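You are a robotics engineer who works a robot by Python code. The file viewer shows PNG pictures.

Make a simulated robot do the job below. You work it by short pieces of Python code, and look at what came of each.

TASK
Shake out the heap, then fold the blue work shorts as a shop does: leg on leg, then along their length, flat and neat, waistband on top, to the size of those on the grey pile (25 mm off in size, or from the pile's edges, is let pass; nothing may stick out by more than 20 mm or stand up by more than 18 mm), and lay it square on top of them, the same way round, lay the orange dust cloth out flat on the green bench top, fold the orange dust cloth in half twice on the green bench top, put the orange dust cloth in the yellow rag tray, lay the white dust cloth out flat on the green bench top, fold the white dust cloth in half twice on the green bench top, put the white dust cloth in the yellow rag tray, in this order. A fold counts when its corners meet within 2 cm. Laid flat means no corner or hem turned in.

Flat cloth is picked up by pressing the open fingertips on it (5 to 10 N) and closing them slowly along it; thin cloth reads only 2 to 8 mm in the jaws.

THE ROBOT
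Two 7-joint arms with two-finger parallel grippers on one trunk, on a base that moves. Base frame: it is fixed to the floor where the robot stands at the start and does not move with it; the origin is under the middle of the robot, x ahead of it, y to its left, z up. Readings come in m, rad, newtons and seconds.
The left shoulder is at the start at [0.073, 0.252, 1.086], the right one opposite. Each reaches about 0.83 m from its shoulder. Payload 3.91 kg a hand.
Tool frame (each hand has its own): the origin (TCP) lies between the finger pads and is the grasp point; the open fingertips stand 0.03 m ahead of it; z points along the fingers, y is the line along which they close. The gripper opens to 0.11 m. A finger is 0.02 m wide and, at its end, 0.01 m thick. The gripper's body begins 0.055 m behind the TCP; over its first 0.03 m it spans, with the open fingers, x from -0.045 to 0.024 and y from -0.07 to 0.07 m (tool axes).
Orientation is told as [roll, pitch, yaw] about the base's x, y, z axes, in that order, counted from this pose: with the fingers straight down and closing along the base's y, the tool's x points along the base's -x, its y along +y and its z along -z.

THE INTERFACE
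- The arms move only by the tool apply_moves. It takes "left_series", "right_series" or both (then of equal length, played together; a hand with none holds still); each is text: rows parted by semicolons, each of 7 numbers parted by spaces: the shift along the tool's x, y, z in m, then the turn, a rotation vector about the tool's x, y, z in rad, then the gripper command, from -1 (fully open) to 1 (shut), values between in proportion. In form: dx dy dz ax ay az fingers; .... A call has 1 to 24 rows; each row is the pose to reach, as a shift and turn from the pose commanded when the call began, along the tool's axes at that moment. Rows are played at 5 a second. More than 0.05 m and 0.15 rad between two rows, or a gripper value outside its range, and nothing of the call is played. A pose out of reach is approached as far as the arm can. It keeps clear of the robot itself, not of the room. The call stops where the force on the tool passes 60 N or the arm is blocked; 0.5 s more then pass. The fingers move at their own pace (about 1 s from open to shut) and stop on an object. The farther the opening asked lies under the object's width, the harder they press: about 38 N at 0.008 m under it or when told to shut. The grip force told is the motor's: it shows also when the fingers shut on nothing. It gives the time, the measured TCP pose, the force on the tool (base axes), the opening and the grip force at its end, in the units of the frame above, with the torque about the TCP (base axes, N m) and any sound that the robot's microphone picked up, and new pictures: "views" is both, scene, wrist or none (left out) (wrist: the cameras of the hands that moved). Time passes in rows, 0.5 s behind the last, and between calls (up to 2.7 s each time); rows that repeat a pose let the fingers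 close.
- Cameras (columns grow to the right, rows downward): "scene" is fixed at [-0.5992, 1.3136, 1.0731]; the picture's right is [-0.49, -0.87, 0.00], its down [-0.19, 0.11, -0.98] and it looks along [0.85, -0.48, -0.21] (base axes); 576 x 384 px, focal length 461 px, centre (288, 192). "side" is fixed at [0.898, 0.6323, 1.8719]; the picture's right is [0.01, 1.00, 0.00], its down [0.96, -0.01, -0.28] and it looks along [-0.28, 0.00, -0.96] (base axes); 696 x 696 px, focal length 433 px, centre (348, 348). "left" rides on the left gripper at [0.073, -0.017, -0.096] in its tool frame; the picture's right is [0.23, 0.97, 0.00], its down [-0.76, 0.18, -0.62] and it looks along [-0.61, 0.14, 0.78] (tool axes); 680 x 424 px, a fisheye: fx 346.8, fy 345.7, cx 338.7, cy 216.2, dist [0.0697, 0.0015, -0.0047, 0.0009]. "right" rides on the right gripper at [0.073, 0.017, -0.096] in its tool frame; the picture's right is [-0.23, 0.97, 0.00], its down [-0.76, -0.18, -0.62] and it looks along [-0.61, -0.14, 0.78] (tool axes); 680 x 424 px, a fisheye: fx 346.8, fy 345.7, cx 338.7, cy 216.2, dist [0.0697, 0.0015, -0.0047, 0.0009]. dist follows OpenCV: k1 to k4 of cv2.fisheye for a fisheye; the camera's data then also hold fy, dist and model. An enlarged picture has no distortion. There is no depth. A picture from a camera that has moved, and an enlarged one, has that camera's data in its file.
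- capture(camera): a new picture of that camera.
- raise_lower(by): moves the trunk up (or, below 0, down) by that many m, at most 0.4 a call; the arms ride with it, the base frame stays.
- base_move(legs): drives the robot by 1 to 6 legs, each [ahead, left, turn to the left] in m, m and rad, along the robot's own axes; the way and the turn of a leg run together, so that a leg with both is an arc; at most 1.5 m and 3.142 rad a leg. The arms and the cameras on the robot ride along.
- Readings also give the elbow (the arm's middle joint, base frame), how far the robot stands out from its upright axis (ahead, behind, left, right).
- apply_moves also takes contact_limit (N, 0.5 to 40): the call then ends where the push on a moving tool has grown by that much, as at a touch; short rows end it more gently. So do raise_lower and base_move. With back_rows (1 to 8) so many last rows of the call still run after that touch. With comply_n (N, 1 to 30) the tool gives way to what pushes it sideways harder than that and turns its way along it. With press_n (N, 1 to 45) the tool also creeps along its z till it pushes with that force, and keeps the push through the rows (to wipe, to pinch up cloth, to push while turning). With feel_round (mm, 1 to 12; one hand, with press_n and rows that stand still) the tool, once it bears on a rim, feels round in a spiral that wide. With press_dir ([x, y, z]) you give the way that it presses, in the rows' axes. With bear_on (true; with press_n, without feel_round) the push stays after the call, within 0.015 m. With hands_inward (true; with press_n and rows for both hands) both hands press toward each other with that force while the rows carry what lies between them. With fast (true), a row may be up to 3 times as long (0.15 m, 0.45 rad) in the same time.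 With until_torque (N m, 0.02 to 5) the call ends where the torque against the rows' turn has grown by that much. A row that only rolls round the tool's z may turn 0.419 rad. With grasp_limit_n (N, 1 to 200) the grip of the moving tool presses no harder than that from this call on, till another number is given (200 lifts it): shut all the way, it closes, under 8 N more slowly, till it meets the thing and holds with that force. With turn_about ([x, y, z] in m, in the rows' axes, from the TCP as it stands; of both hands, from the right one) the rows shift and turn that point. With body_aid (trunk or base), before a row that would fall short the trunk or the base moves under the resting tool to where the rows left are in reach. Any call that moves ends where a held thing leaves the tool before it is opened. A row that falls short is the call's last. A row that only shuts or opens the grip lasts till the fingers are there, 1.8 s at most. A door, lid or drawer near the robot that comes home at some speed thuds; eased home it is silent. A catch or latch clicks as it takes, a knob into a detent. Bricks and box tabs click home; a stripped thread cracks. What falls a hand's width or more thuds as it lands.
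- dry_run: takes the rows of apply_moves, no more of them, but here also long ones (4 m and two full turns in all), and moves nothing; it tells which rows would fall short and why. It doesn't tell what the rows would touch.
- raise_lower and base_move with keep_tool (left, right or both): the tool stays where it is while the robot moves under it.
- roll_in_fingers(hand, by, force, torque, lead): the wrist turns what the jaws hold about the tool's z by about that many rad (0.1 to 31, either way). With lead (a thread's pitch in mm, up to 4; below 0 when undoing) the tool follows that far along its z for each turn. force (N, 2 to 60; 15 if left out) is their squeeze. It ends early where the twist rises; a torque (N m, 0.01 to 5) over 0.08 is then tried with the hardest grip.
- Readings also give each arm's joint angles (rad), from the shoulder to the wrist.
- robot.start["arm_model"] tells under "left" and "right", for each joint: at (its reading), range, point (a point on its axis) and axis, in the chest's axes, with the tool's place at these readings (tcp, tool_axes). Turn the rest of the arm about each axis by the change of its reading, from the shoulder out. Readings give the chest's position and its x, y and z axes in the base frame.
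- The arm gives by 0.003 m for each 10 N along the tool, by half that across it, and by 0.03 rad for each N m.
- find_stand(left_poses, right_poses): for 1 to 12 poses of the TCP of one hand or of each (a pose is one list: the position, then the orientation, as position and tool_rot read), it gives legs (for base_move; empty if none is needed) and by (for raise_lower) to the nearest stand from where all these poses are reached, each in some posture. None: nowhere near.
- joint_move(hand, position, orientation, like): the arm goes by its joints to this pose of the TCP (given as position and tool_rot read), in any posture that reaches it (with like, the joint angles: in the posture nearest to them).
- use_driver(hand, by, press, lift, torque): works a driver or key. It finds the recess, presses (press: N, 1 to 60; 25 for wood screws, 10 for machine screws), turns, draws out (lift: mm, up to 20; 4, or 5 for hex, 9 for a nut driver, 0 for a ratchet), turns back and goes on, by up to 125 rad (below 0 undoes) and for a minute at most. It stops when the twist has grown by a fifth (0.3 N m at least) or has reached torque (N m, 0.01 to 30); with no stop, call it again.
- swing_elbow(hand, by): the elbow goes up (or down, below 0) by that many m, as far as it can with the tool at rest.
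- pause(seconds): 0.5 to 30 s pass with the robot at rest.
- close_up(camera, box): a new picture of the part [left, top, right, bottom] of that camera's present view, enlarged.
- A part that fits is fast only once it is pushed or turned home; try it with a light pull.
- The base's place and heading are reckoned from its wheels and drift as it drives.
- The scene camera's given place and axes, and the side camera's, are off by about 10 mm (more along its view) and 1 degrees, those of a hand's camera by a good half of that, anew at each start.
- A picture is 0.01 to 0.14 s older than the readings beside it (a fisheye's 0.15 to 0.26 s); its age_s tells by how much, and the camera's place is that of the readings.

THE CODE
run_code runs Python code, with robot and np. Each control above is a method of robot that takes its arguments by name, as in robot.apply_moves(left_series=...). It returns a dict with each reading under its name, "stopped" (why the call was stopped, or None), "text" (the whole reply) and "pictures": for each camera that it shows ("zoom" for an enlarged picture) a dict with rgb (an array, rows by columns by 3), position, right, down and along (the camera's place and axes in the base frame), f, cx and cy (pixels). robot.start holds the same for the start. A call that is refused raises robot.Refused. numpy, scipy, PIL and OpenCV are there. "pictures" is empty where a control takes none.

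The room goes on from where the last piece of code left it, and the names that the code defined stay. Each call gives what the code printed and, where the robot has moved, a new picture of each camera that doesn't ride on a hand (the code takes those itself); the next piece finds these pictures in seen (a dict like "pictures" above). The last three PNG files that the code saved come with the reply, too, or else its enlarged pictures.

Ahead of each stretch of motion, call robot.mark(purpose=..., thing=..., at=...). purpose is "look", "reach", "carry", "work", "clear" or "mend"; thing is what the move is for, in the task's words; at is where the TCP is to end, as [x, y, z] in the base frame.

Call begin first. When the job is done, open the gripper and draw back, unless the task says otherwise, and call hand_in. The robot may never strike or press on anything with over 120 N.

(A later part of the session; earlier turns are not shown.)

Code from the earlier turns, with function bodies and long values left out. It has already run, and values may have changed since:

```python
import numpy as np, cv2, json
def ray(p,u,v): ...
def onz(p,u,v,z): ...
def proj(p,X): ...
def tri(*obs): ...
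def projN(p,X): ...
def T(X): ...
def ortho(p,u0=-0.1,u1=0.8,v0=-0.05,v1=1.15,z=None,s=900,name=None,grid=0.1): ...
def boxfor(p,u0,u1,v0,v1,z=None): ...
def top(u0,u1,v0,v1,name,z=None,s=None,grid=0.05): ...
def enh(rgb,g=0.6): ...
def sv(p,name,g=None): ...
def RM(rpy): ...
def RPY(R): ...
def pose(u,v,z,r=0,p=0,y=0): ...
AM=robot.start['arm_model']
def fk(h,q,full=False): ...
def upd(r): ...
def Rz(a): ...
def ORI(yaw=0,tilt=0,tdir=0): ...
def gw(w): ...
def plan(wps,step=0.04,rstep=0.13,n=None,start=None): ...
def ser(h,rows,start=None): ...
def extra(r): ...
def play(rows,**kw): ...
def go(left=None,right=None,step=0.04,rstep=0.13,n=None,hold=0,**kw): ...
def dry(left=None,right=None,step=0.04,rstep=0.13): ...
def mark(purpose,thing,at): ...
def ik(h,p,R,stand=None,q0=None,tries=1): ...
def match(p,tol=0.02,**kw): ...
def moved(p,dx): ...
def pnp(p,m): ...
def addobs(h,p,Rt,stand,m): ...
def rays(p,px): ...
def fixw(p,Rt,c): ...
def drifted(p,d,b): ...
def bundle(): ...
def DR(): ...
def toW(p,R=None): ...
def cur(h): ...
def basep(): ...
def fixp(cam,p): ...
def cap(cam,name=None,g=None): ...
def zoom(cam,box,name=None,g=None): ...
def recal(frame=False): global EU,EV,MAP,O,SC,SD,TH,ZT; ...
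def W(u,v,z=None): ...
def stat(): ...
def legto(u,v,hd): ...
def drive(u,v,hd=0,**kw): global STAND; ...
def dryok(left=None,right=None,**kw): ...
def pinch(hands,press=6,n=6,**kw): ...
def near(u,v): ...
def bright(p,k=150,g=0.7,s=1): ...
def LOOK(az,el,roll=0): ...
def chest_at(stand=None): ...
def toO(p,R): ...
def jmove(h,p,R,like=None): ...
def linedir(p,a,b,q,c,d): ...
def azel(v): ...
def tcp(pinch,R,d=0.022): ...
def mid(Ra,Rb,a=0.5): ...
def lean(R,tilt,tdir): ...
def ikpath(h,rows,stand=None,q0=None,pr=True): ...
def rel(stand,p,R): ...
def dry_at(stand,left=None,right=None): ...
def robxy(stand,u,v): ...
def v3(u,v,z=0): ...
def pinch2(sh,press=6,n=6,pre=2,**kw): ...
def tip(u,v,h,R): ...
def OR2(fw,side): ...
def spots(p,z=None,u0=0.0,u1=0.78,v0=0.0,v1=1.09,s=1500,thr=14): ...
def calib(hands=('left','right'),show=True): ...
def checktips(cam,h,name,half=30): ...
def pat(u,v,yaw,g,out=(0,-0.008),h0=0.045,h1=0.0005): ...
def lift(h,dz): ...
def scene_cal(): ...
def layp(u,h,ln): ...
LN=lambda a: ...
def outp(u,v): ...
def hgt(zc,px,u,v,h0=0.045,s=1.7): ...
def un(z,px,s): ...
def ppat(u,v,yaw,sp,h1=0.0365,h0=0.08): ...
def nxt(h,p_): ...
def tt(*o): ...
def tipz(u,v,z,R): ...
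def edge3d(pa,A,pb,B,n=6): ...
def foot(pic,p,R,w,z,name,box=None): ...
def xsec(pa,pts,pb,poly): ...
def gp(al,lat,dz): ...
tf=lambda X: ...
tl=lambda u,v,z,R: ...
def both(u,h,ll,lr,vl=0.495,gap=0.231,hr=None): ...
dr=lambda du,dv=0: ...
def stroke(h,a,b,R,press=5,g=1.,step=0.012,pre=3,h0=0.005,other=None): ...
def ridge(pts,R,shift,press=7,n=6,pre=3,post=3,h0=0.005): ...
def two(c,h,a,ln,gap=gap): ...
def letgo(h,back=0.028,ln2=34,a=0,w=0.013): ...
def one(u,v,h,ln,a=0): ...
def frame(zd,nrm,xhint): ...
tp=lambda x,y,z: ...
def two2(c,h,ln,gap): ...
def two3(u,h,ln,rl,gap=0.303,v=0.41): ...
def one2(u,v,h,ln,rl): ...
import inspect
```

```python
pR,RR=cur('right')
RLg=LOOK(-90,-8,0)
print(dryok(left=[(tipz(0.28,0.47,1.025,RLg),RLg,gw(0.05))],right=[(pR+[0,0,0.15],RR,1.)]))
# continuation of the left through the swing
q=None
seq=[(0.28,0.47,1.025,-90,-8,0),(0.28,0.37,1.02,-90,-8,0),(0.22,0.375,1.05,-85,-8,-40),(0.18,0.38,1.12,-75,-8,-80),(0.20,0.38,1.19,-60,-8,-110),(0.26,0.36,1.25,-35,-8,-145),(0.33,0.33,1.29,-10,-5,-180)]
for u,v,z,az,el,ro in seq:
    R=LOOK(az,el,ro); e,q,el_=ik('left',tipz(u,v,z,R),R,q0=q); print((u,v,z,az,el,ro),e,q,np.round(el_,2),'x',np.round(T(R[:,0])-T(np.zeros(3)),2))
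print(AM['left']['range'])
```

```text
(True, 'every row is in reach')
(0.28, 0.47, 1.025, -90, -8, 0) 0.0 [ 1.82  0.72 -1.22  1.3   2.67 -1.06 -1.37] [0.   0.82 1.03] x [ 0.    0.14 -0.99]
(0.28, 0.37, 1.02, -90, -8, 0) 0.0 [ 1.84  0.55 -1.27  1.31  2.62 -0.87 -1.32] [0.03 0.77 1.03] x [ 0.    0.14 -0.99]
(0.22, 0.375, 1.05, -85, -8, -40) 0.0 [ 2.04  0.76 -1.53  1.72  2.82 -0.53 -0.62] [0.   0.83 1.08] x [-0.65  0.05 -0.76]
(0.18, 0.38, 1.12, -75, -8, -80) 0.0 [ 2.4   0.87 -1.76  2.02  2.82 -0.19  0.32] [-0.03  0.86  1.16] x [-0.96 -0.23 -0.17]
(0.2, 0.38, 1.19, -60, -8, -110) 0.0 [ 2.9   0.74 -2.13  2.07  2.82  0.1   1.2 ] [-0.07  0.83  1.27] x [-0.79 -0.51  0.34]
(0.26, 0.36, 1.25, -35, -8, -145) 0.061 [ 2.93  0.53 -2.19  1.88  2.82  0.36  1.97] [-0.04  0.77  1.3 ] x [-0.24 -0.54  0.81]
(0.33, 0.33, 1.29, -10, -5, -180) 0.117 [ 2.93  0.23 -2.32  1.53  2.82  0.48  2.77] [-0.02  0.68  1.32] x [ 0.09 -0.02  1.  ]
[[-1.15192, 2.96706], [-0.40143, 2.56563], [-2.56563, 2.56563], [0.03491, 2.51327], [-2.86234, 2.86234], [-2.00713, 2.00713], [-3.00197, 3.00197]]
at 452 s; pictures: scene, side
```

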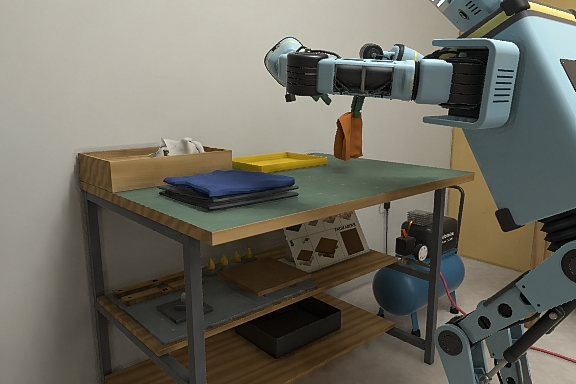

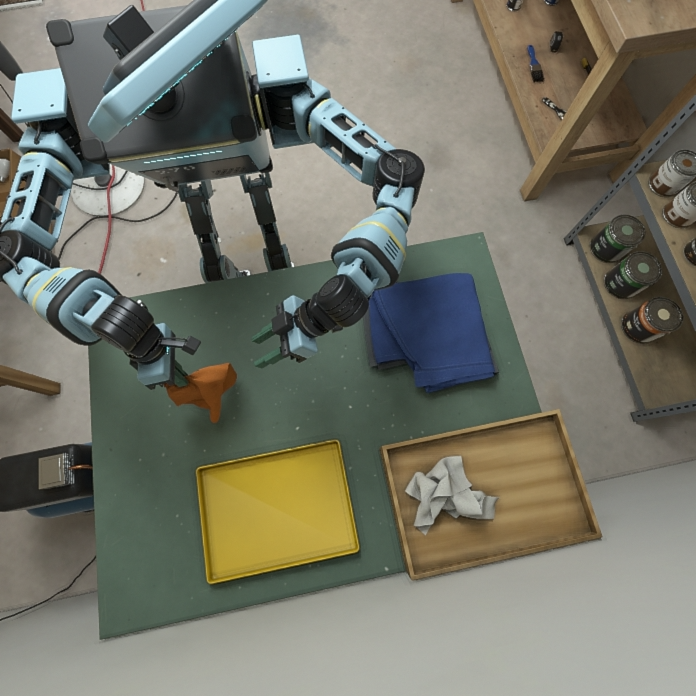

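```python
def L(u,v,z,az,el,ro,g=1.):
    R=LOOK(az,el,ro); return (tipz(u,v,z,R),R,g)
A=[L(*s) for s in seq]
print(dryok(left=A)[1])
fin=two3(0.345,0.30,35,0,v=0.38)[0]
print(dryok(left=A+[fin])[1])
for q0 in ([2,0.6,-1.4,1.3,2.5,-0.9,-1.2],[1,0.5,-0.5,1.5,0,0.5,0],[1.5,0.5,-1.0,1.5,-0.5,0.9,1.8],[1.5,0.5,-1.0,1.5,-1.5,0.9,0.8],[1.5,0.5,-1.0,1.5,1.5,-0.9,-2.4]):
    print('hang',ik('left',*A[-1][:2],q0=q0)[:2],'fin',ik('left',*fin[:2],q0=q0)[:2],'grasp',ik('left',*A[1][:2],q0=q0)[:2])
```

```text
every row is in reach
every row is in reach
hang (np.float64(0.0), array([ 2.82,  0.18, -1.84,  1.53,  0.78, -1.06, -1.55])) fin (np.float64(0.0), array([ 2.63,  0.48, -1.84,  1.4 ,  1.55, -1.26, -0.63])) grasp (np.float64(0.0), array([ 1.85,  0.55, -1.28,  1.31,  2.62, -0.87, -1.32]))
hang (np.float64(0.0), array([ 2.43,  0.18, -1.33,  1.53,  0.5 , -1.32, -1.91])) fin (np.float64(0.0), array([ 2.04,  0.36, -0.86,  1.41,  0.86, -1.82, -0.84])) grasp (np.float64(0.0), array([ 1.96,  0.57, -1.48,  1.31, -0.29,  0.83,  1.68]))
hang (np.float64(0.075), array([ 1.73, -0.36, -0.2 ,  1.63, -0.03, -1.33,  2.96])) fin (np.float64(0.0), array([ 2.42,  0.5 , -1.5 ,  1.41, -1.81,  1.47,  2.49])) grasp (np.float64(0.0), array([ 1.76,  0.52, -1.12,  1.31, -0.69,  0.92,  1.91]))
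hang (np.float64(0.0), array([ 2.33,  0.15, -1.2 ,  1.53, -2.72,  1.37,  1.13])) fin (np.float64(0.0), array([ 2.14,  0.43, -1.05,  1.41, -2.13,  1.72,  2.38])) grasp (np.float64(0.0), array([ 1.66,  0.46, -0.92,  1.31, -0.88,  1.  ,  2.01]))
hang (np.float64(0.0), array([ 2.3 ,  0.14, -1.15,  1.53,  0.39, -1.38, -2.04])) fin (np.float64(0.0), array([ 2.1 ,  0.4 , -0.98,  1.4 ,  0.96, -1.76, -0.79])) grasp (np.float64(0.0), array([ 1.63,  0.45, -0.87,  1.31,  2.21, -1.03, -1.11]))
at 452 s; pictures: scene, side
```

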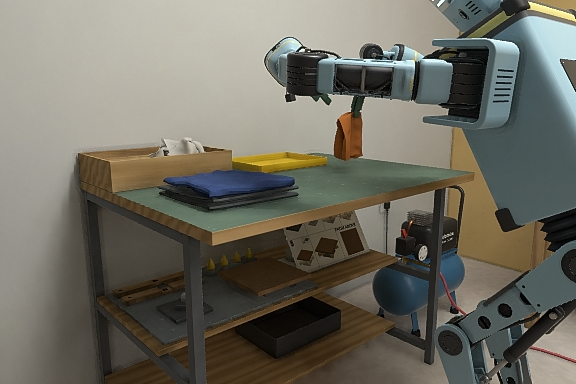

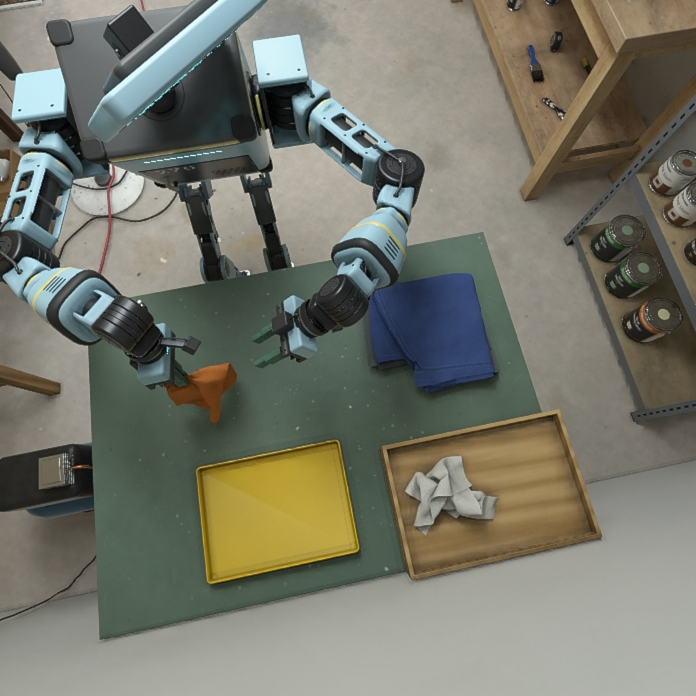

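```python
pR,RR=cur('right')
tl=tipz(0.28,0.475,1.025,RLg)
mark('mend','orange dust cloth',tl)
r=go(left=[(tl,RLg,gw(0.05))],right=[(pR+[0,0,0.15],RR,1.)],step=0.025,rstep=0.1)
stat()
za=zoom('scene',[305,45,385,130],'a.png'); zb=zoom('side',[130,330,260,440],'b.png'); zc=cap('left','c.png')
```

```text
>> left joints allow a turn about the tool's z of: [1.92, -4.363] | right joints allow a turn about the tool's z of: [3.84, -2.094]
left T [0.2789 0.5029 1.0294] rpy [  1. -82. -77.] F [-0.6, 0.1, 0.7] w 0.0497 gf 0.0 q [ 1.73  0.69 -1.03  1.3   2.51 -1.11 -1.27]
right T [0.3052 0.2969 1.1724] rpy [ 15.   4. -75.] F [0.1, 0.0, 0.2] w 0.0045 gf 37.6 q [ 2.45  0.1  -1.26  0.83 -1.66  1.81 -0.84]
base [-0.3337  0.3751] -0.6 chest [-0.2811  0.3731  1.1018] t 454.1
at 454 s; pictures: scene, side, a.png, b.png, c.png
```

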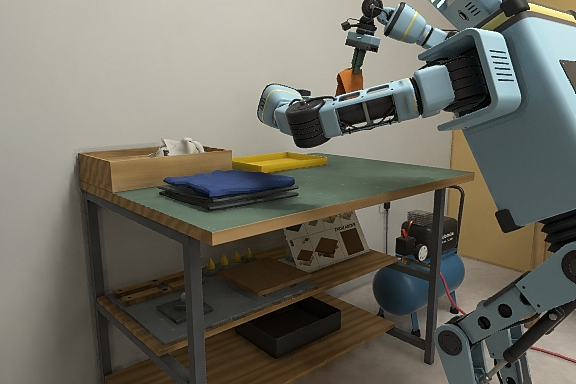

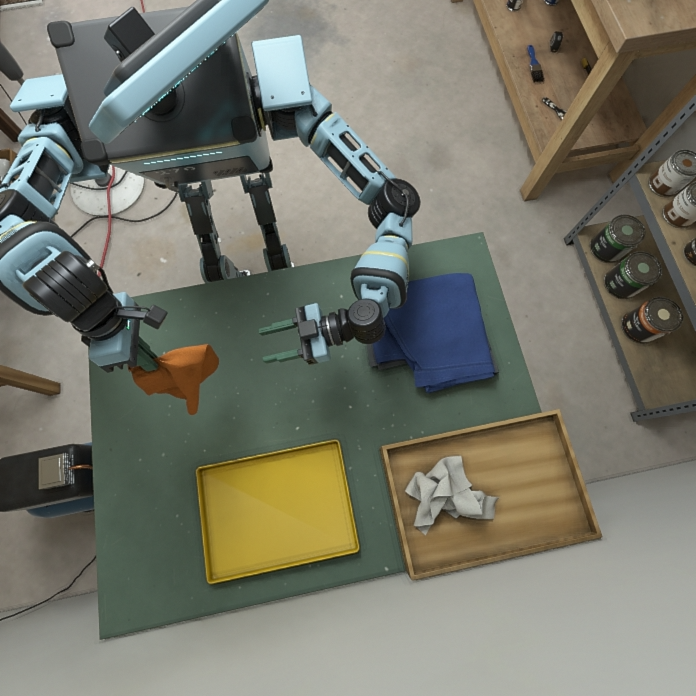

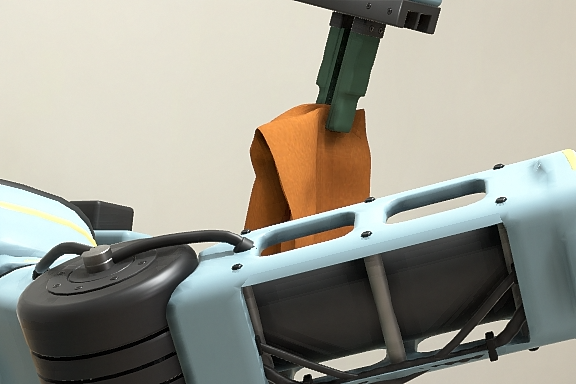

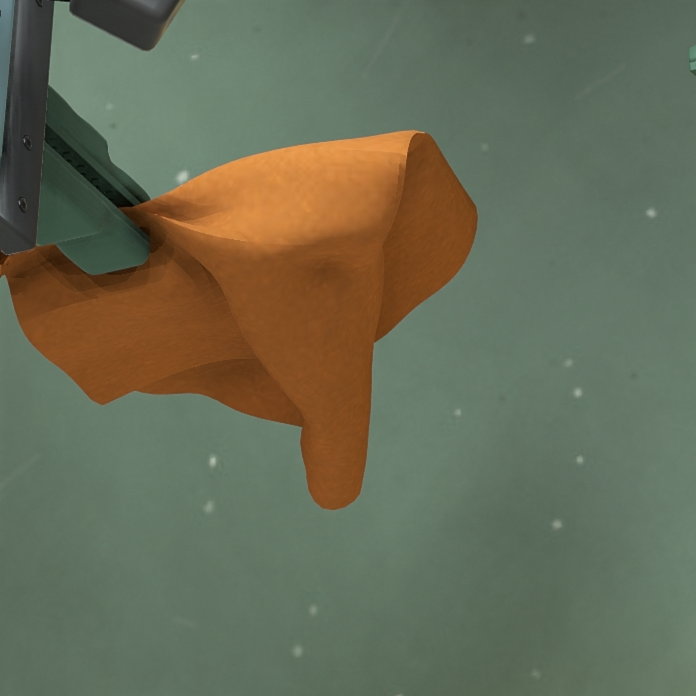

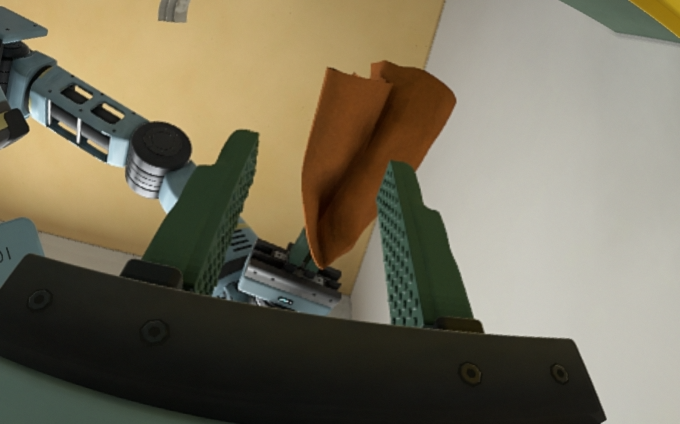

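```python
zc=zoom('left',[290,30,470,160],'c.png',g=1.5); zd=zoom('left',[270,40,480,290],'a.png',g=1.5)
zb=zoom('side',[160,335,240,420],'b.png')
```

```text
at 454 s; pictures: c.png, a.png, b.png
```

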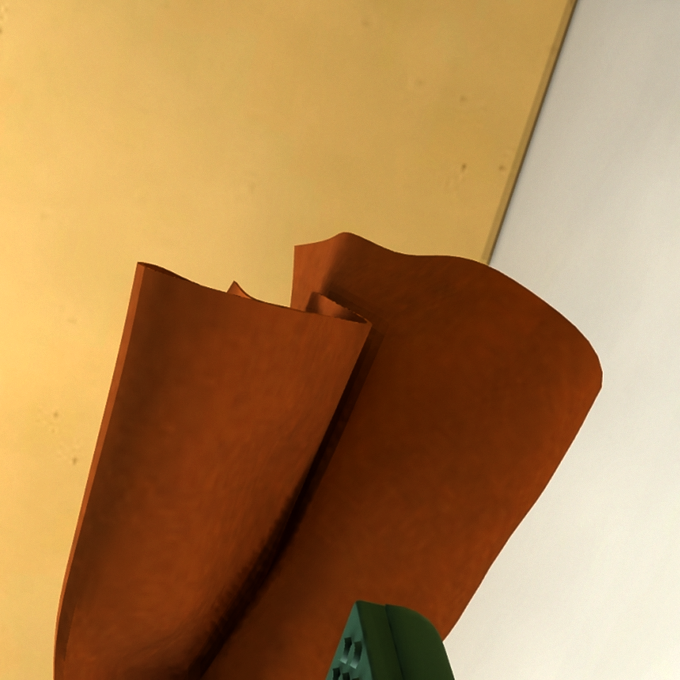

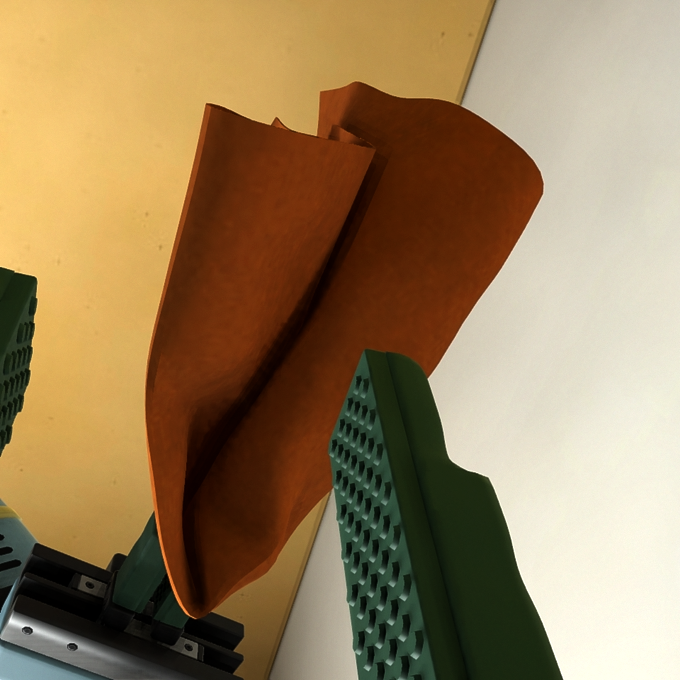

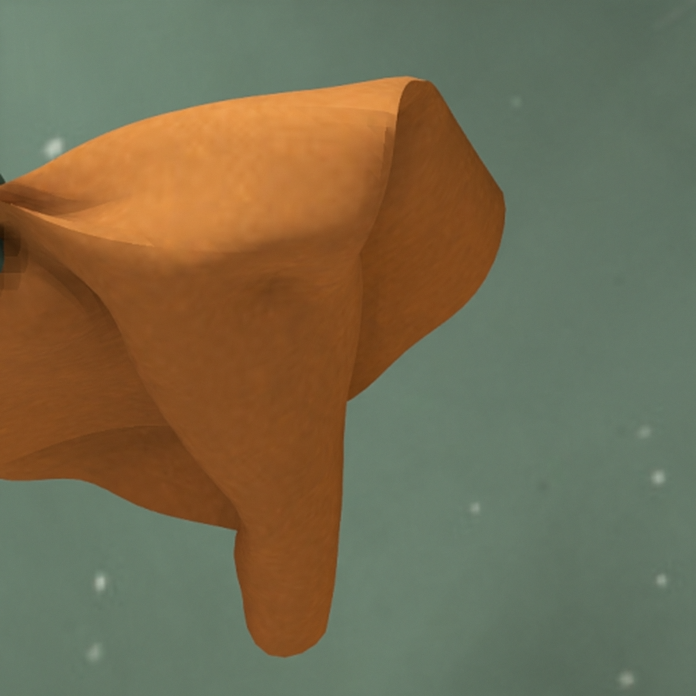

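```python
print(tt((zc,138,263),(zb,503,197)))
hem=[(503,197),(505,215),(499,255),(480,293),(440,325),(400,355),(350,400)]
P=xsec(zc,[(138,263),(165,272),(195,284),(230,293),(280,306),(330,316),(370,322)],zb,hem)
cre=[(503,197),(470,140),(432,83),(410,78)]
Q=xsec(zd,[(206,104),(190,175),(165,290),(148,380),(152,480),(175,580),(195,617)],zb,cre)
```

```text
(array([0.2768, 0.376 , 0.997 ]), array([0.0013, 0.0013]))
(138, 263) [0.276 0.376 0.997] 10.3
(165, 272) [0.281 0.376 0.998] 0.6
(195, 284) [0.286 0.376 0.999] 0.6
(230, 293) [0.293 0.374 0.999] 0.9
(280, 306) [0.303 0.368 1.   ] 0.9
(330, 316) [0.317 0.346 1.002] 0.5
(370, 322) [0.327 0.334 1.002] 10.1
(206, 104) [0.275 0.375 0.998] 0.5
(190, 175) [0.275 0.377 1.014] 0.7
(165, 290) [0.274 0.381 1.044] 0.9
(148, 380) [0.274 0.383 1.069] 0.7
(152, 480) [0.281 0.39  1.097] 0.8
(175, 580) [0.293 0.398 1.124] 0.4
(195, 617) [0.301 0.403 1.133] 0.3
at 454 s; pictures: none, as the robot has not moved
```

```python
def chain(h,wps,q0=None,stand=None,step=0.04,rstep=0.13,start=None,every=3):
    rows=plan({h:wps},step,rstep,start=start)[h]; q=q0; worst=0
    for i,(p,R,g) in enumerate(rows):
        e,q,el_=ik(h,p,R,stand=stand,q0=q); worst=max(worst,e)
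        if i%every==0 or i==len(rows)-1: print(i,np.round(T(p+0.03*R[:,2]),2),e,q,np.round(el_,2))
    print('worst',worst); return q
for az in (-45,-30):
    print('az',az)
    d=np.array([np.cos(np.radians(az)),np.sin(np.radians(az))])
    g=np.array([0.297,0.372]); 
    Rv=ORI(-70,25,-20)
    wp=[L(*(g-0.06*d),1.03,az,-12,0),L(*g,1.02,az,-12,0),(tipz(0.27,0.42,1.13,ORI(az-10,45,az)),ORI(az-10,45,az),1.),(tipz(0.29,0.42,1.2,ORI(-90,35,0)),ORI(-90,35,0),1.),L(0.33,0.36,1.29,-5,-15,-180)]
    chain('left',wp)
```

```text
az -45
0 [0.27 0.47 1.03] 0.0 [ 1.7   0.79 -1.05  1.52  2.46 -0.88 -1.16] [-0.02  0.84  1.01]
3 [0.26 0.44 1.03] 0.0 [ 2.2   0.94 -1.76  1.94  2.17 -0.08 -0.59] [-0.04  0.87  1.11]
6 [0.28 0.39 1.02] 0.0 [ 2.63  0.55 -2.3   1.99  2.79  0.52 -0.78] [0.01 0.78 1.22]
9 [0.28 0.4  1.07] 0.012 [ 2.93  0.42 -2.46  1.85  2.82  0.07 -0.59] [-0.03  0.74  1.31]
12 [0.27 0.42 1.14] 0.0 [ 2.93  0.49 -2.09  1.64  2.09 -0.77 -0.  ] [-0.04  0.76  1.31]
15 [0.28 0.42 1.17] 0.0 [ 2.93  0.36 -2.    1.45  2.02 -1.08 -0.26] [-0.03  0.71  1.32]
18 [0.29 0.42 1.2 ] 0.0 [ 2.93  0.21 -1.96  1.28  1.91 -1.29 -0.52] [-0.03  0.66  1.33]
21 [0.3  0.41 1.22] 0.0 [ 2.93  0.15 -1.92  1.26  1.73 -1.35 -0.78] [-0.03  0.64  1.33]
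24 [0.31 0.4  1.24] 0.0 [ 2.93  0.13 -1.89  1.29  1.54 -1.34 -1.03] [-0.03  0.64  1.33]
27 [0.32 0.39 1.26] 0.0 [ 2.93  0.14 -1.88  1.35  1.36 -1.28 -1.28] [-0.03  0.64  1.33]
30 [0.33 0.37 1.28] 0.0 [ 2.93  0.15 -1.89  1.41  1.2  -1.17 -1.53] [-0.03  0.64  1.33]
32 [0.33 0.36 1.29] 0.0 [ 2.93  0.17 -1.9   1.45  1.11 -1.07 -1.7 ] [-0.03  0.65  1.33]
worst 0.012
az -30
0 [0.27 0.46 1.03] 0.0 [ 1.7   0.79 -1.05  1.53  2.46 -0.87 -1.16] [-0.02  0.84  1.01]
3 [0.25 0.44 1.03] 0.0 [ 1.92  0.95 -1.41  1.97  1.61 -0.23 -0.13] [-0.04  0.87  1.06]
6 [0.25 0.41 1.03] 0.0 [ 1.51  0.68 -0.94  2.19  0.44 -0.9   0.79] [-0.02  0.81  0.95]
9 [0.3  0.37 1.02] 0.0 [ 1.57  0.45 -1.    1.99  0.3  -1.05  0.82] [0.02 0.74 0.95]
12 [0.28 0.41 1.1 ] 0.0 [ 1.92  0.46 -0.92  1.89  0.92 -1.45  0.57] [0.05 0.75 1.06]
15 [0.27 0.42 1.15] 0.0 [ 2.16  0.36 -0.94  1.64  1.16 -1.69  0.25] [0.06 0.72 1.13]
18 [0.28 0.42 1.18] 0.0 [ 2.31  0.28 -1.03  1.45  1.2  -1.78 -0.13] [0.06 0.69 1.17]
21 [0.29 0.42 1.2 ] 0.0 [ 2.42  0.19 -1.13  1.29  1.19 -1.83 -0.52] [0.05 0.66 1.21]
24 [0.3  0.42 1.22] 0.0 [ 2.5   0.16 -1.23  1.26  1.12 -1.8  -0.85] [0.04 0.65 1.23]
27 [0.31 0.41 1.24] 0.0 [ 2.56  0.15 -1.32  1.3   1.04 -1.72 -1.14] [0.04 0.64 1.25]
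30 [0.32 0.39 1.26] 0.0 [ 2.6   0.17 -1.4   1.36  0.97 -1.6  -1.41] [0.03 0.65 1.26]
33 [0.33 0.37 1.28] 0.0 [ 2.63  0.19 -1.47  1.42  0.9  -1.44 -1.69] [0.03 0.65 1.26]
35 [0.33 0.36 1.29] 0.0 [ 2.65  0.21 -1.51  1.45  0.86 -1.32 -1.88] [0.02 0.66 1.27]
worst 0
at 454 s; pictures: none, as the robot has not moved
```

```python
az=-28; d=np.array([np.cos(np.radians(az)),np.sin(np.radians(az))]); g=np.array([0.297,0.372])
wp=[L(0.25,0.45,1.02,-62,-24,0,gw(0.05)),L(*(g-0.07*d),1.031,az,-10,0,gw(0.05))]
chain('left',wp,every=1); ok,t=dryok(left=wp); print(t)
if ok:
    mark('mend','orange dust cloth',wp[-1][0])
    r=go(left=wp,step=0.03,rstep=0.11); stat()
    zc=zoom('left',[230,20,470,230],'c.png',g=1.5); zb=zoom('side',[160,300,270,420],'b.png'); za=zoom('scene',[305,55,405,135],'a.png')
```

```text
0 [0.27 0.47 1.02] 0.0 [ 1.74  0.78 -1.07  1.48  2.44 -0.93 -1.14] [-0.01  0.84  1.01]
1 [0.26 0.46 1.02] 0.0 [ 1.78  0.84 -1.15  1.63  2.33 -0.77 -0.97] [-0.02  0.85  1.03]
2 [0.26 0.46 1.02] 0.0 [ 1.87  0.9  -1.26  1.75  2.17 -0.63 -0.74] [-0.03  0.86  1.05]
3 [0.25 0.45 1.02] 0.0 [ 1.98  0.92 -1.39  1.86  1.93 -0.53 -0.42] [-0.03  0.87  1.07]
4 [0.25 0.45 1.02] 0.0 [ 2.03  0.93 -1.44  1.96  1.57 -0.49 -0.01] [-0.03  0.87  1.08]
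5 [0.25 0.44 1.02] 0.0 [ 1.92  0.92 -1.33  2.05  1.14 -0.54  0.39] [-0.03  0.87  1.06]
6 [0.24 0.43 1.02] 0.0 [ 1.8   0.87 -1.21  2.13  0.8  -0.66  0.68] [-0.03  0.86  1.03]
7 [0.24 0.42 1.03] 0.0 [ 1.71  0.81 -1.14  2.2   0.54 -0.81  0.87] [-0.02  0.84  1.01]
8 [0.24 0.41 1.03] 0.0 [ 1.65  0.72 -1.12  2.24  0.34 -0.98  1.  ] [-0.01  0.82  0.99]
9 [0.24 0.4  1.03] 0.0 [ 1.61  0.63 -1.12  2.26  0.16 -1.14  1.08] [-0.    0.8   0.97]
worst 0
every row is in reach
>> left joints allow a turn about the tool's z of: [5.585, -3.142]
left T [0.2084 0.4177 1.0387] rpy [ -3. -80. -12.] F [-0.9, 0.1, -0.4] w 0.0497 gf 0.0 q [ 1.76  0.67 -1.27  2.26  0.16 -1.12  1.23]
right T [0.3053 0.2957 1.1728] rpy [ 15.   4. -75.] F [0.3, 0.7, 0.4] w 0.0045 gf 38.0 q [ 2.45  0.1  -1.26  0.83 -1.66  1.81 -0.84]
base [-0.3337  0.375 ] -0.6 chest [-0.2813  0.3721  1.1022] t 456.9
at 457 s; pictures: scene, side, c.png, b.png, a.png
```

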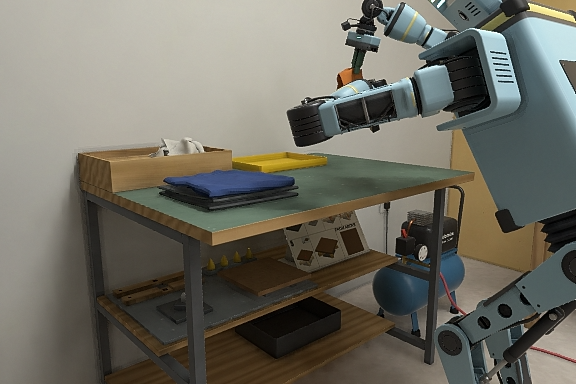

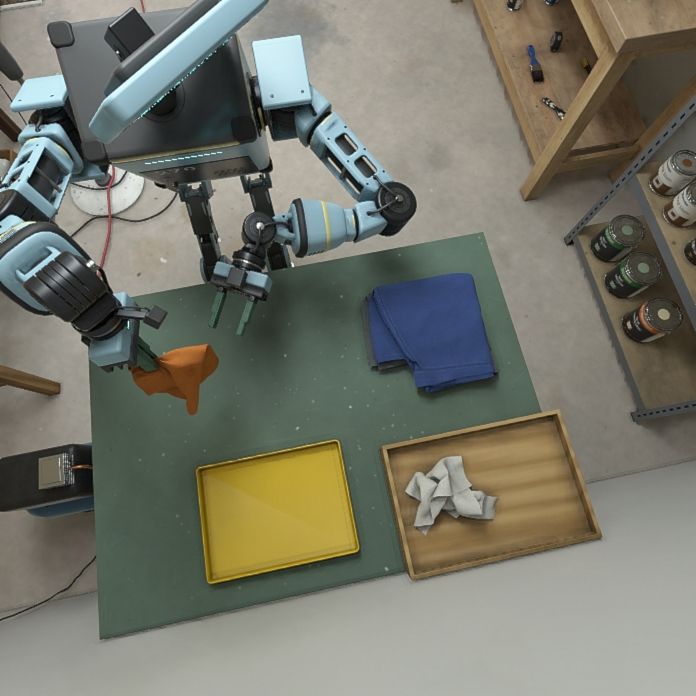

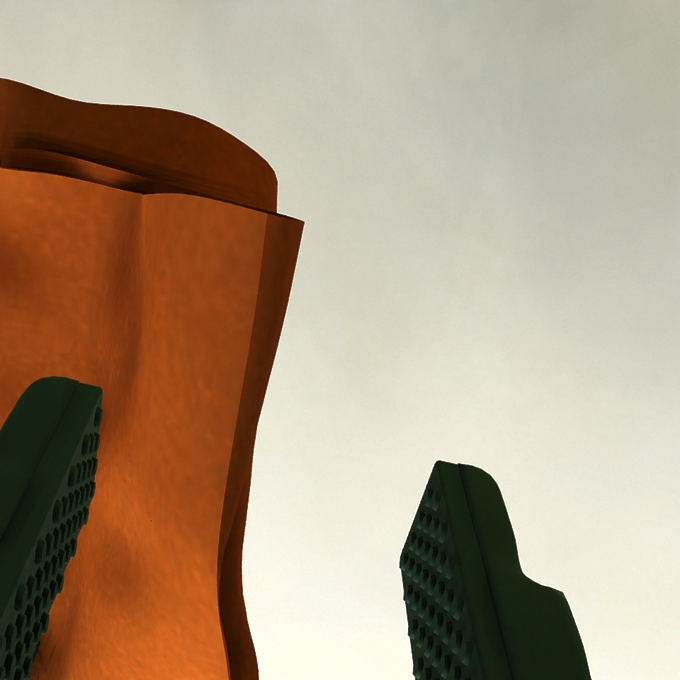

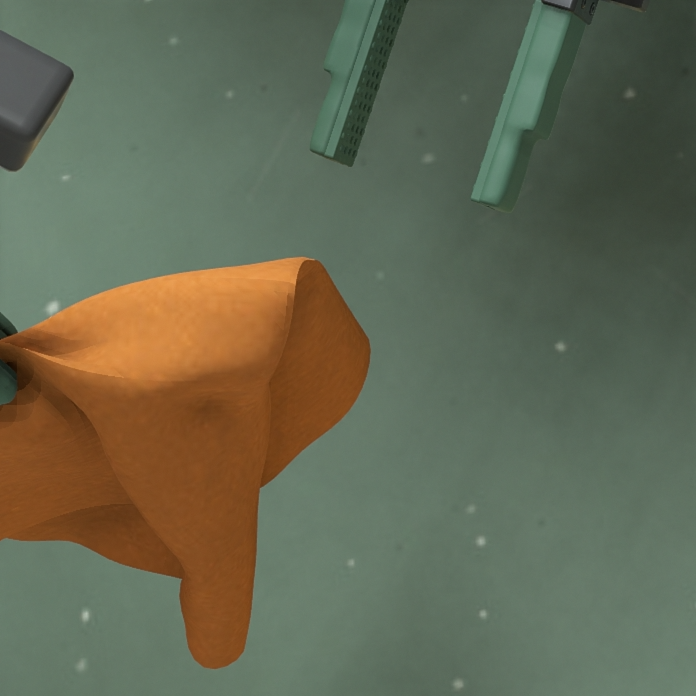

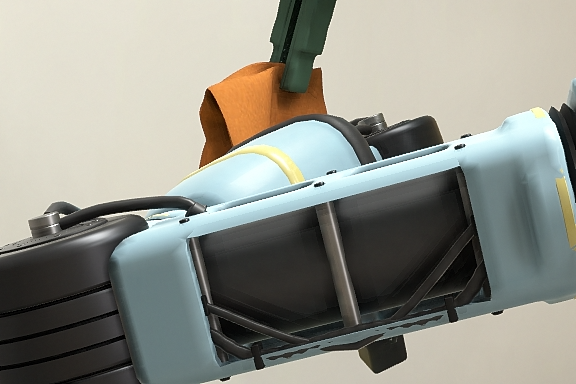

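```python
ze=zoom('left',[110,0,370,190],'c.png',g=1.4); zf=cap('left','a.png')
sv(zd,'b.png',1.4)
```

```text
at 457 s; pictures: c.png, a.png, b.png
```

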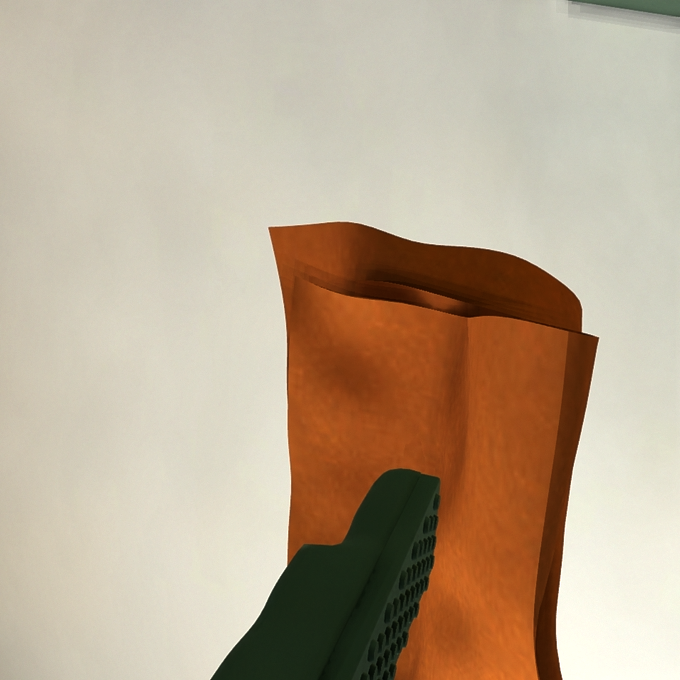

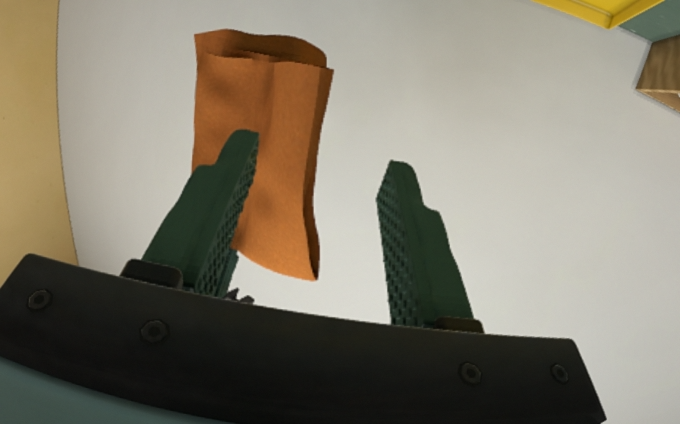

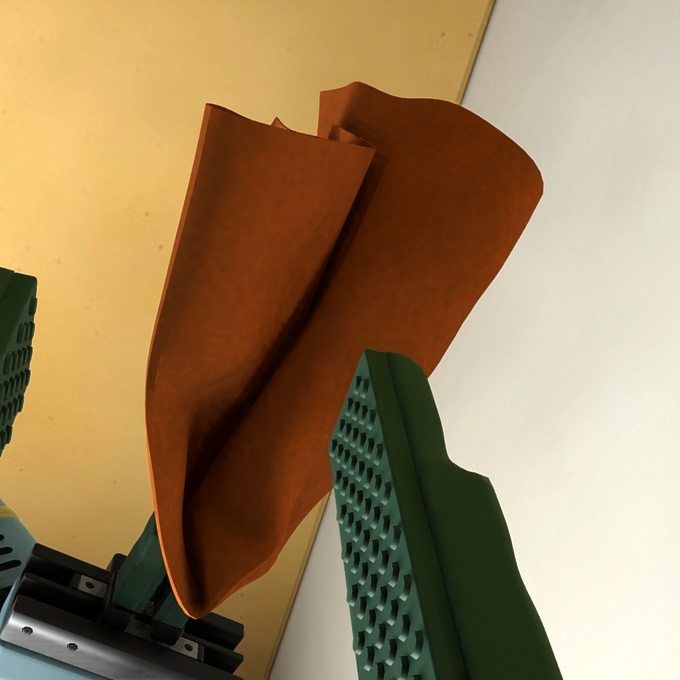

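```python
zg=zoom('left',[190,25,290,85],'c.png',g=1.4)
print(tt((ze,296,277),(zd,276,118)), tt((ze,365,281),(zd,335,125)), tt((ze,570,332),(zd,206,104)), tt((ze,268,227),(zd,320,92)))
print(T(ze['position']),T(zd['position']))
```

```text
(array([0.3039, 0.2592, 1.0091]), array([0.0006, 0.0006])) (array([0.3247, 0.268 , 1.006 ]), array([0.0002, 0.0002])) (array([0.2755, 0.3738, 0.9975]), array([0.0002, 0.0002])) (array([0.3218, 0.2267, 0.9991]), array([0.0008, 0.0008]))
[0.1162 0.4584 0.9818] [0.2717 0.6013 0.9718]
at 457 s; pictures: c.png
```

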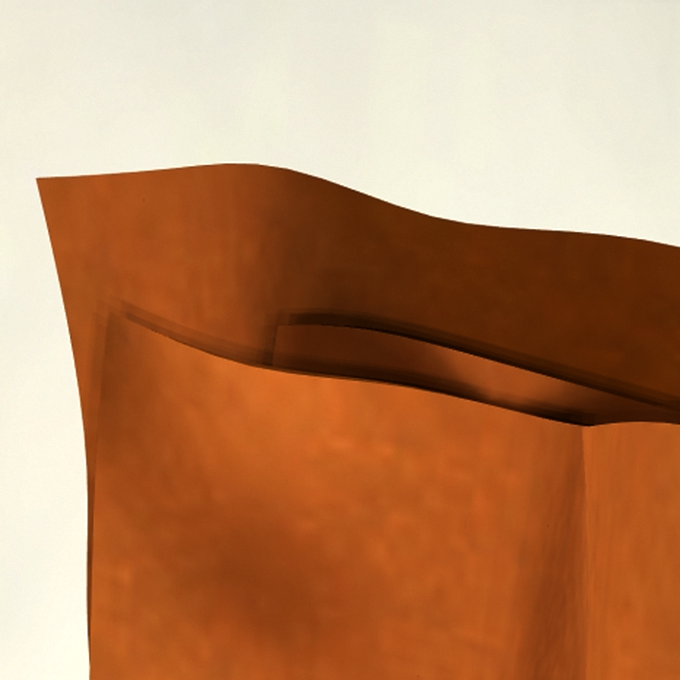

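```python
zg=zoom('left',[245,35,345,95],'c.png',g=1.4)
hp=[(570,332),(545,327),(520,321),(495,317),(480,316),(470,317),(450,314),(425,308),(400,303),(365,298),(335,292),(315,285),(296,277)]
n=len(hp); s=np.linspace(0,1,n)
for it in range(5):
    P=np.array([T(onz(ze,u,v,0.9975+0.0116*si)) for (u,v),si in zip(hp,s)])
    l=np.r_[0,np.cumsum(np.linalg.norm(np.diff(P[:,:2],axis=0),axis=1))]; s=l/l[-1]
print(np.round(P,3),l[-1])
```

```text
[[0.277 0.373 0.998]
 [0.277 0.366 0.998]
 [0.283 0.355 0.999]
 [0.28  0.35  1.   ]
 [0.276 0.349 1.   ]
 [0.272 0.349 1.   ]
 [0.269 0.345 1.001]
 [0.273 0.334 1.002]
 [0.273 0.327 1.002]
 [0.267 0.321 1.003]
 [0.267 0.311 1.004]
 [0.282 0.289 1.006]
 [0.308 0.255 1.009]] 0.14577520710234074
at 457 s; pictures: c.png
```

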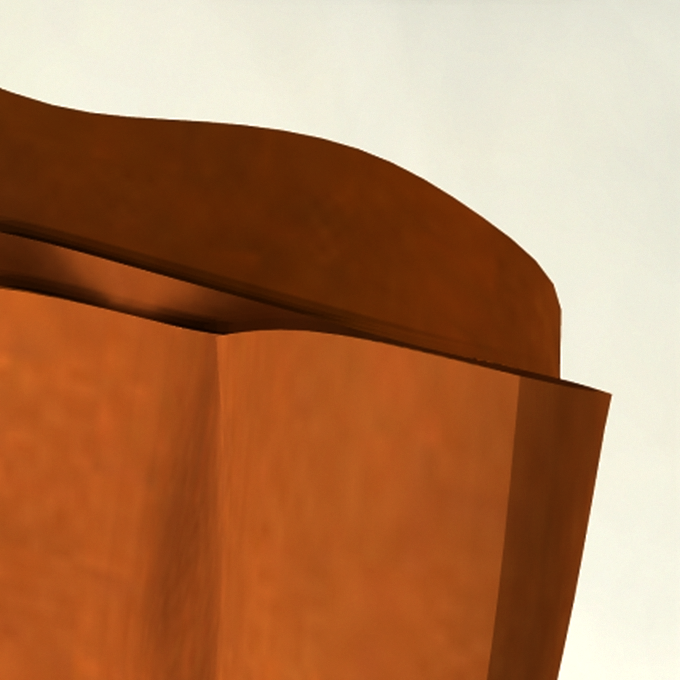

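```python
az=-61; d=np.array([np.cos(np.radians(az)),np.sin(np.radians(az))]); g=np.array([0.2905,0.361])
for el in (-8,-14):
    wp=[L(*(g-0.05*d),1.02-0.05*np.sin(np.radians(el)),az+5,el-4,0,gw(0.05)),L(*g,1.02,az,el,0,gw(0.048))]
    q=chain('left',wp,every=1,step=0.02); print(dryok(left=wp)[1])
```

```text
0 [0.24 0.41 1.03] 0.0 [ 1.78  0.76 -1.28  2.22  0.26 -0.9   1.17] [-0.01  0.83  1.02]
1 [0.25 0.41 1.03] 0.0 [ 1.83  0.81 -1.32  2.16  0.38 -0.69  1.08] [-0.01  0.84  1.03]
2 [0.26 0.41 1.03] 0.0 [ 1.91  0.84 -1.41  2.07  0.53 -0.48  0.97] [-0.02  0.85  1.05]
3 [0.26 0.41 1.03] 0.0 [ 2.08  0.84 -1.61  1.97  0.7  -0.25  0.86] [-0.01  0.85  1.09]
4 [0.27 0.4  1.03] 0.0 [ 2.13  0.81 -1.69  1.9   0.74 -0.14  0.84] [-0.01  0.84  1.1 ]
5 [0.28 0.38 1.02] 0.0 [ 2.12  0.75 -1.69  1.84  0.73 -0.08  0.83] [0.   0.83 1.09]
6 [0.29 0.36 1.02] 0.0 [ 2.09  0.69 -1.68  1.76  0.72 -0.04  0.82] [0.02 0.81 1.09]
worst 0
every row is in reach
0 [0.24 0.41 1.03] 0.0 [ 1.8   0.75 -1.28  2.22  0.31 -0.92  1.15] [-0.    0.83  1.02]
1 [0.25 0.41 1.03] 0.0 [ 1.87  0.8  -1.32  2.15  0.48 -0.73  1.03] [-0.01  0.84  1.04]
2 [0.26 0.41 1.03] 0.0 [ 1.97  0.83 -1.42  2.06  0.7  -0.54  0.86] [-0.01  0.85  1.07]
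3 [0.26 0.41 1.03] 0.0 [ 2.13  0.82 -1.58  1.96  1.03 -0.36  0.59] [-0.01  0.84  1.1 ]
4 [0.27 0.4  1.03] 0.0 [ 2.19  0.79 -1.68  1.89  1.21 -0.25  0.43] [-0.    0.84  1.11]
5 [0.28 0.38 1.03] 0.0 [ 2.21  0.74 -1.73  1.83  1.28 -0.17  0.36] [0.01 0.82 1.12]
6 [0.29 0.36 1.02] 0.0 [ 2.24  0.66 -1.81  1.76  1.34 -0.08  0.32] [0.02 0.8  1.12]
worst 0
every row is in reach
at 457 s; pictures: scene, side
```

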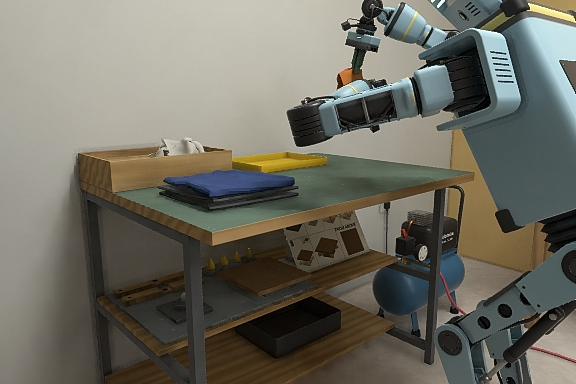

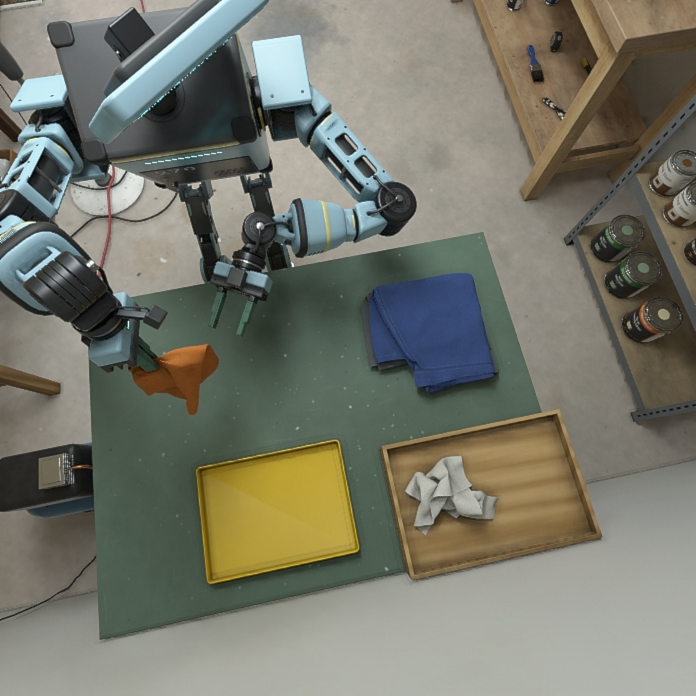

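```python
el=-8
wp=[L(*(g-0.05*d),1.02-0.05*np.sin(np.radians(el)),az+5,el-4,0,gw(0.05)),L(*g,1.02,az,el,0,gw(0.048))]
mark('mend','orange dust cloth',wp[-1][0])
r=go(left=wp,step=0.018,rstep=0.1); stat()
zc=zoom('left',[200,20,470,240],'c.png',g=1.4); zb=zoom('side',[160,310,270,420],'b.png')
```

```text
>> left joints allow a turn about the tool's z of: [6.283, -3.142]
left T [0.2783 0.3895 1.0243] rpy [  2. -82. -49.] F [-0.6, 0.3, -0.1] w 0.0479 gf 0.1 q [ 2.09  0.69 -1.69  1.75  0.83 -0.02  0.71]
right T [0.3052 0.2966 1.1736] rpy [ 15.   4. -75.] F [-0.2, -0.9, -0.1] w 0.0045 gf 38.3 q [ 2.44  0.1  -1.26  0.84 -1.66  1.81 -0.84]
base [-0.3337  0.3751] -0.6 chest [-0.283   0.3729  1.1039] t 459.5
at 460 s; pictures: scene, side, c.png, b.png
```

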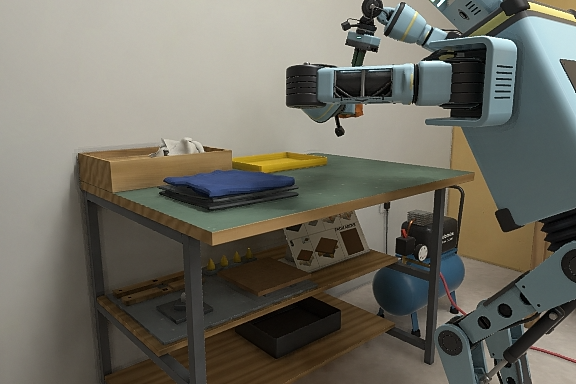

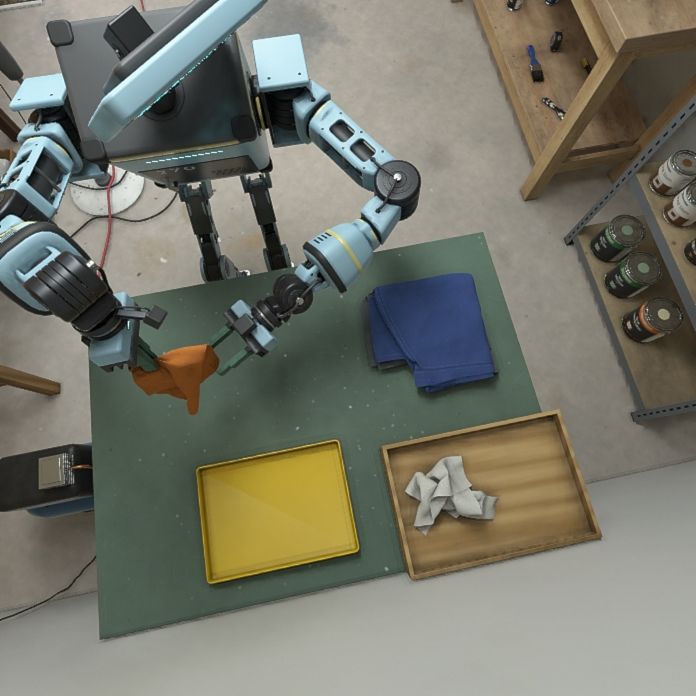

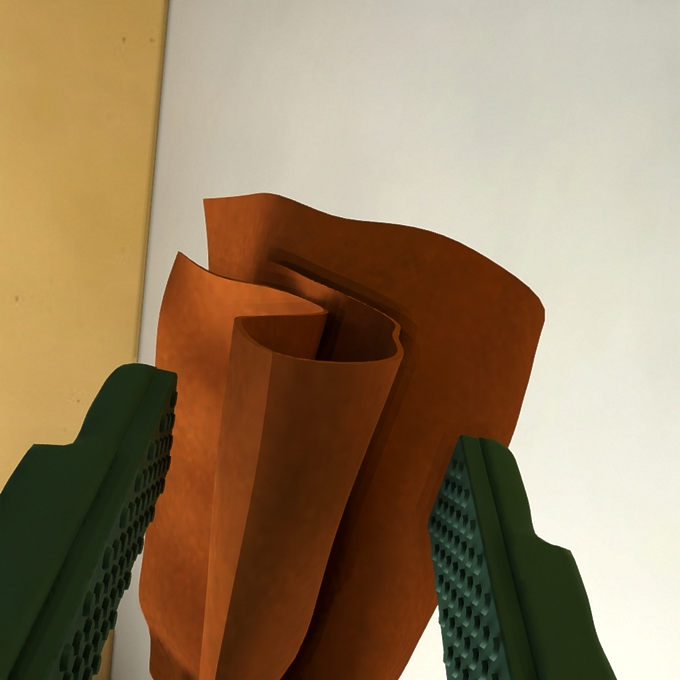

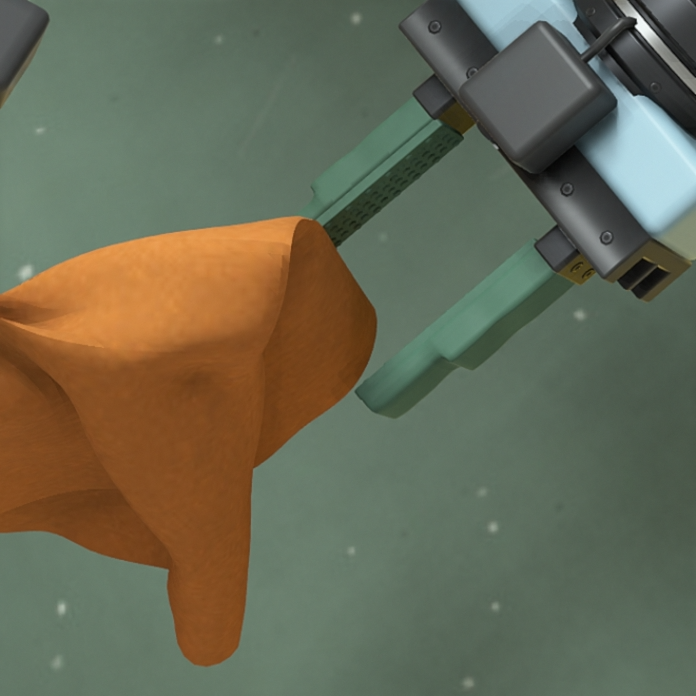

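```python
print(tt((zc,237,317),(ze,470,317)),tt((zc,272,350),(ze,570,332)),tt((zc,180,253),(ze,296,277)),tt((zc,270,260),(ze,358,280)))
O=xsec(zc,[(180,253),(205,268),(240,282),(280,291),(305,300),(325,312)],ze,[(296,277),(315,285),(335,292),(365,298),(400,303),(425,308),(450,314),(470,318),(500,323),(540,328)])
I=xsec(zc,[(272,350),(300,358),(340,362),(375,360),(397,351),(402,343),(399,327)],zd,[(206,104),(230,111),(260,121),(300,132),(340,141),(375,148)])
I2=xsec(zc,[(399,327),(375,309),(340,291),(305,275),(270,260)],ze,[(358,280),(380,282),(410,288),(440,296),(470,303),(520,317),(570,328)])
for nm,P in(('O',O),('I',I),('I2',I2)): print(nm,np.linalg.norm(np.diff(P,axis=0),axis=1).sum())
```

```text
(array([0.2861, 0.3389, 1.0028]), array([0.0007, 0.0007])) (array([0.2763, 0.3735, 0.9977]), array([0.0003, 0.0003])) (array([0.3035, 0.2598, 1.0091]), array([0.0007, 0.0007])) (array([0.3312, 0.2592, 1.0078]), array([0.0009, 0.0009]))
(180, 253) [0.301 0.267 1.008] 0.1
(205, 268) [0.304 0.279 1.009] 0.1
(240, 282) [0.305 0.298 1.007] 0.2
(280, 291) [0.313 0.303 1.007] 0.1
(305, 300) [0.317 0.309 1.007] 0.2
(325, 312) [0.314 0.324 1.005] 0.2
Traceback (most recent call last):
  File "code210", line 3, in <module>
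    I=xsec(zc,[(272,350),(300,358),(340,362),(375,360),(397,351),(402,343),(399,327)],zd,[(206,104),(230,111),(260,121),(300,132),(340,141),(375,148)])
  File "code119", line 11, in xsec
    k=D.argmin(); out.append(P[k]); print((u,v),np.round(T(P[k]),3),round(D[k],1))
                                                         ~^^^^^^
  File "code4", line 6, in T
    X=np.asarray(X,float); d=X[:2]-O; return np.array([d@EU,d@EV,X[2]])
                             ~~~~~^~
ValueError: operands could not be broadcast together with shapes (2,) (6,3)
at 460 s; pictures: none, as the robot has not moved
```

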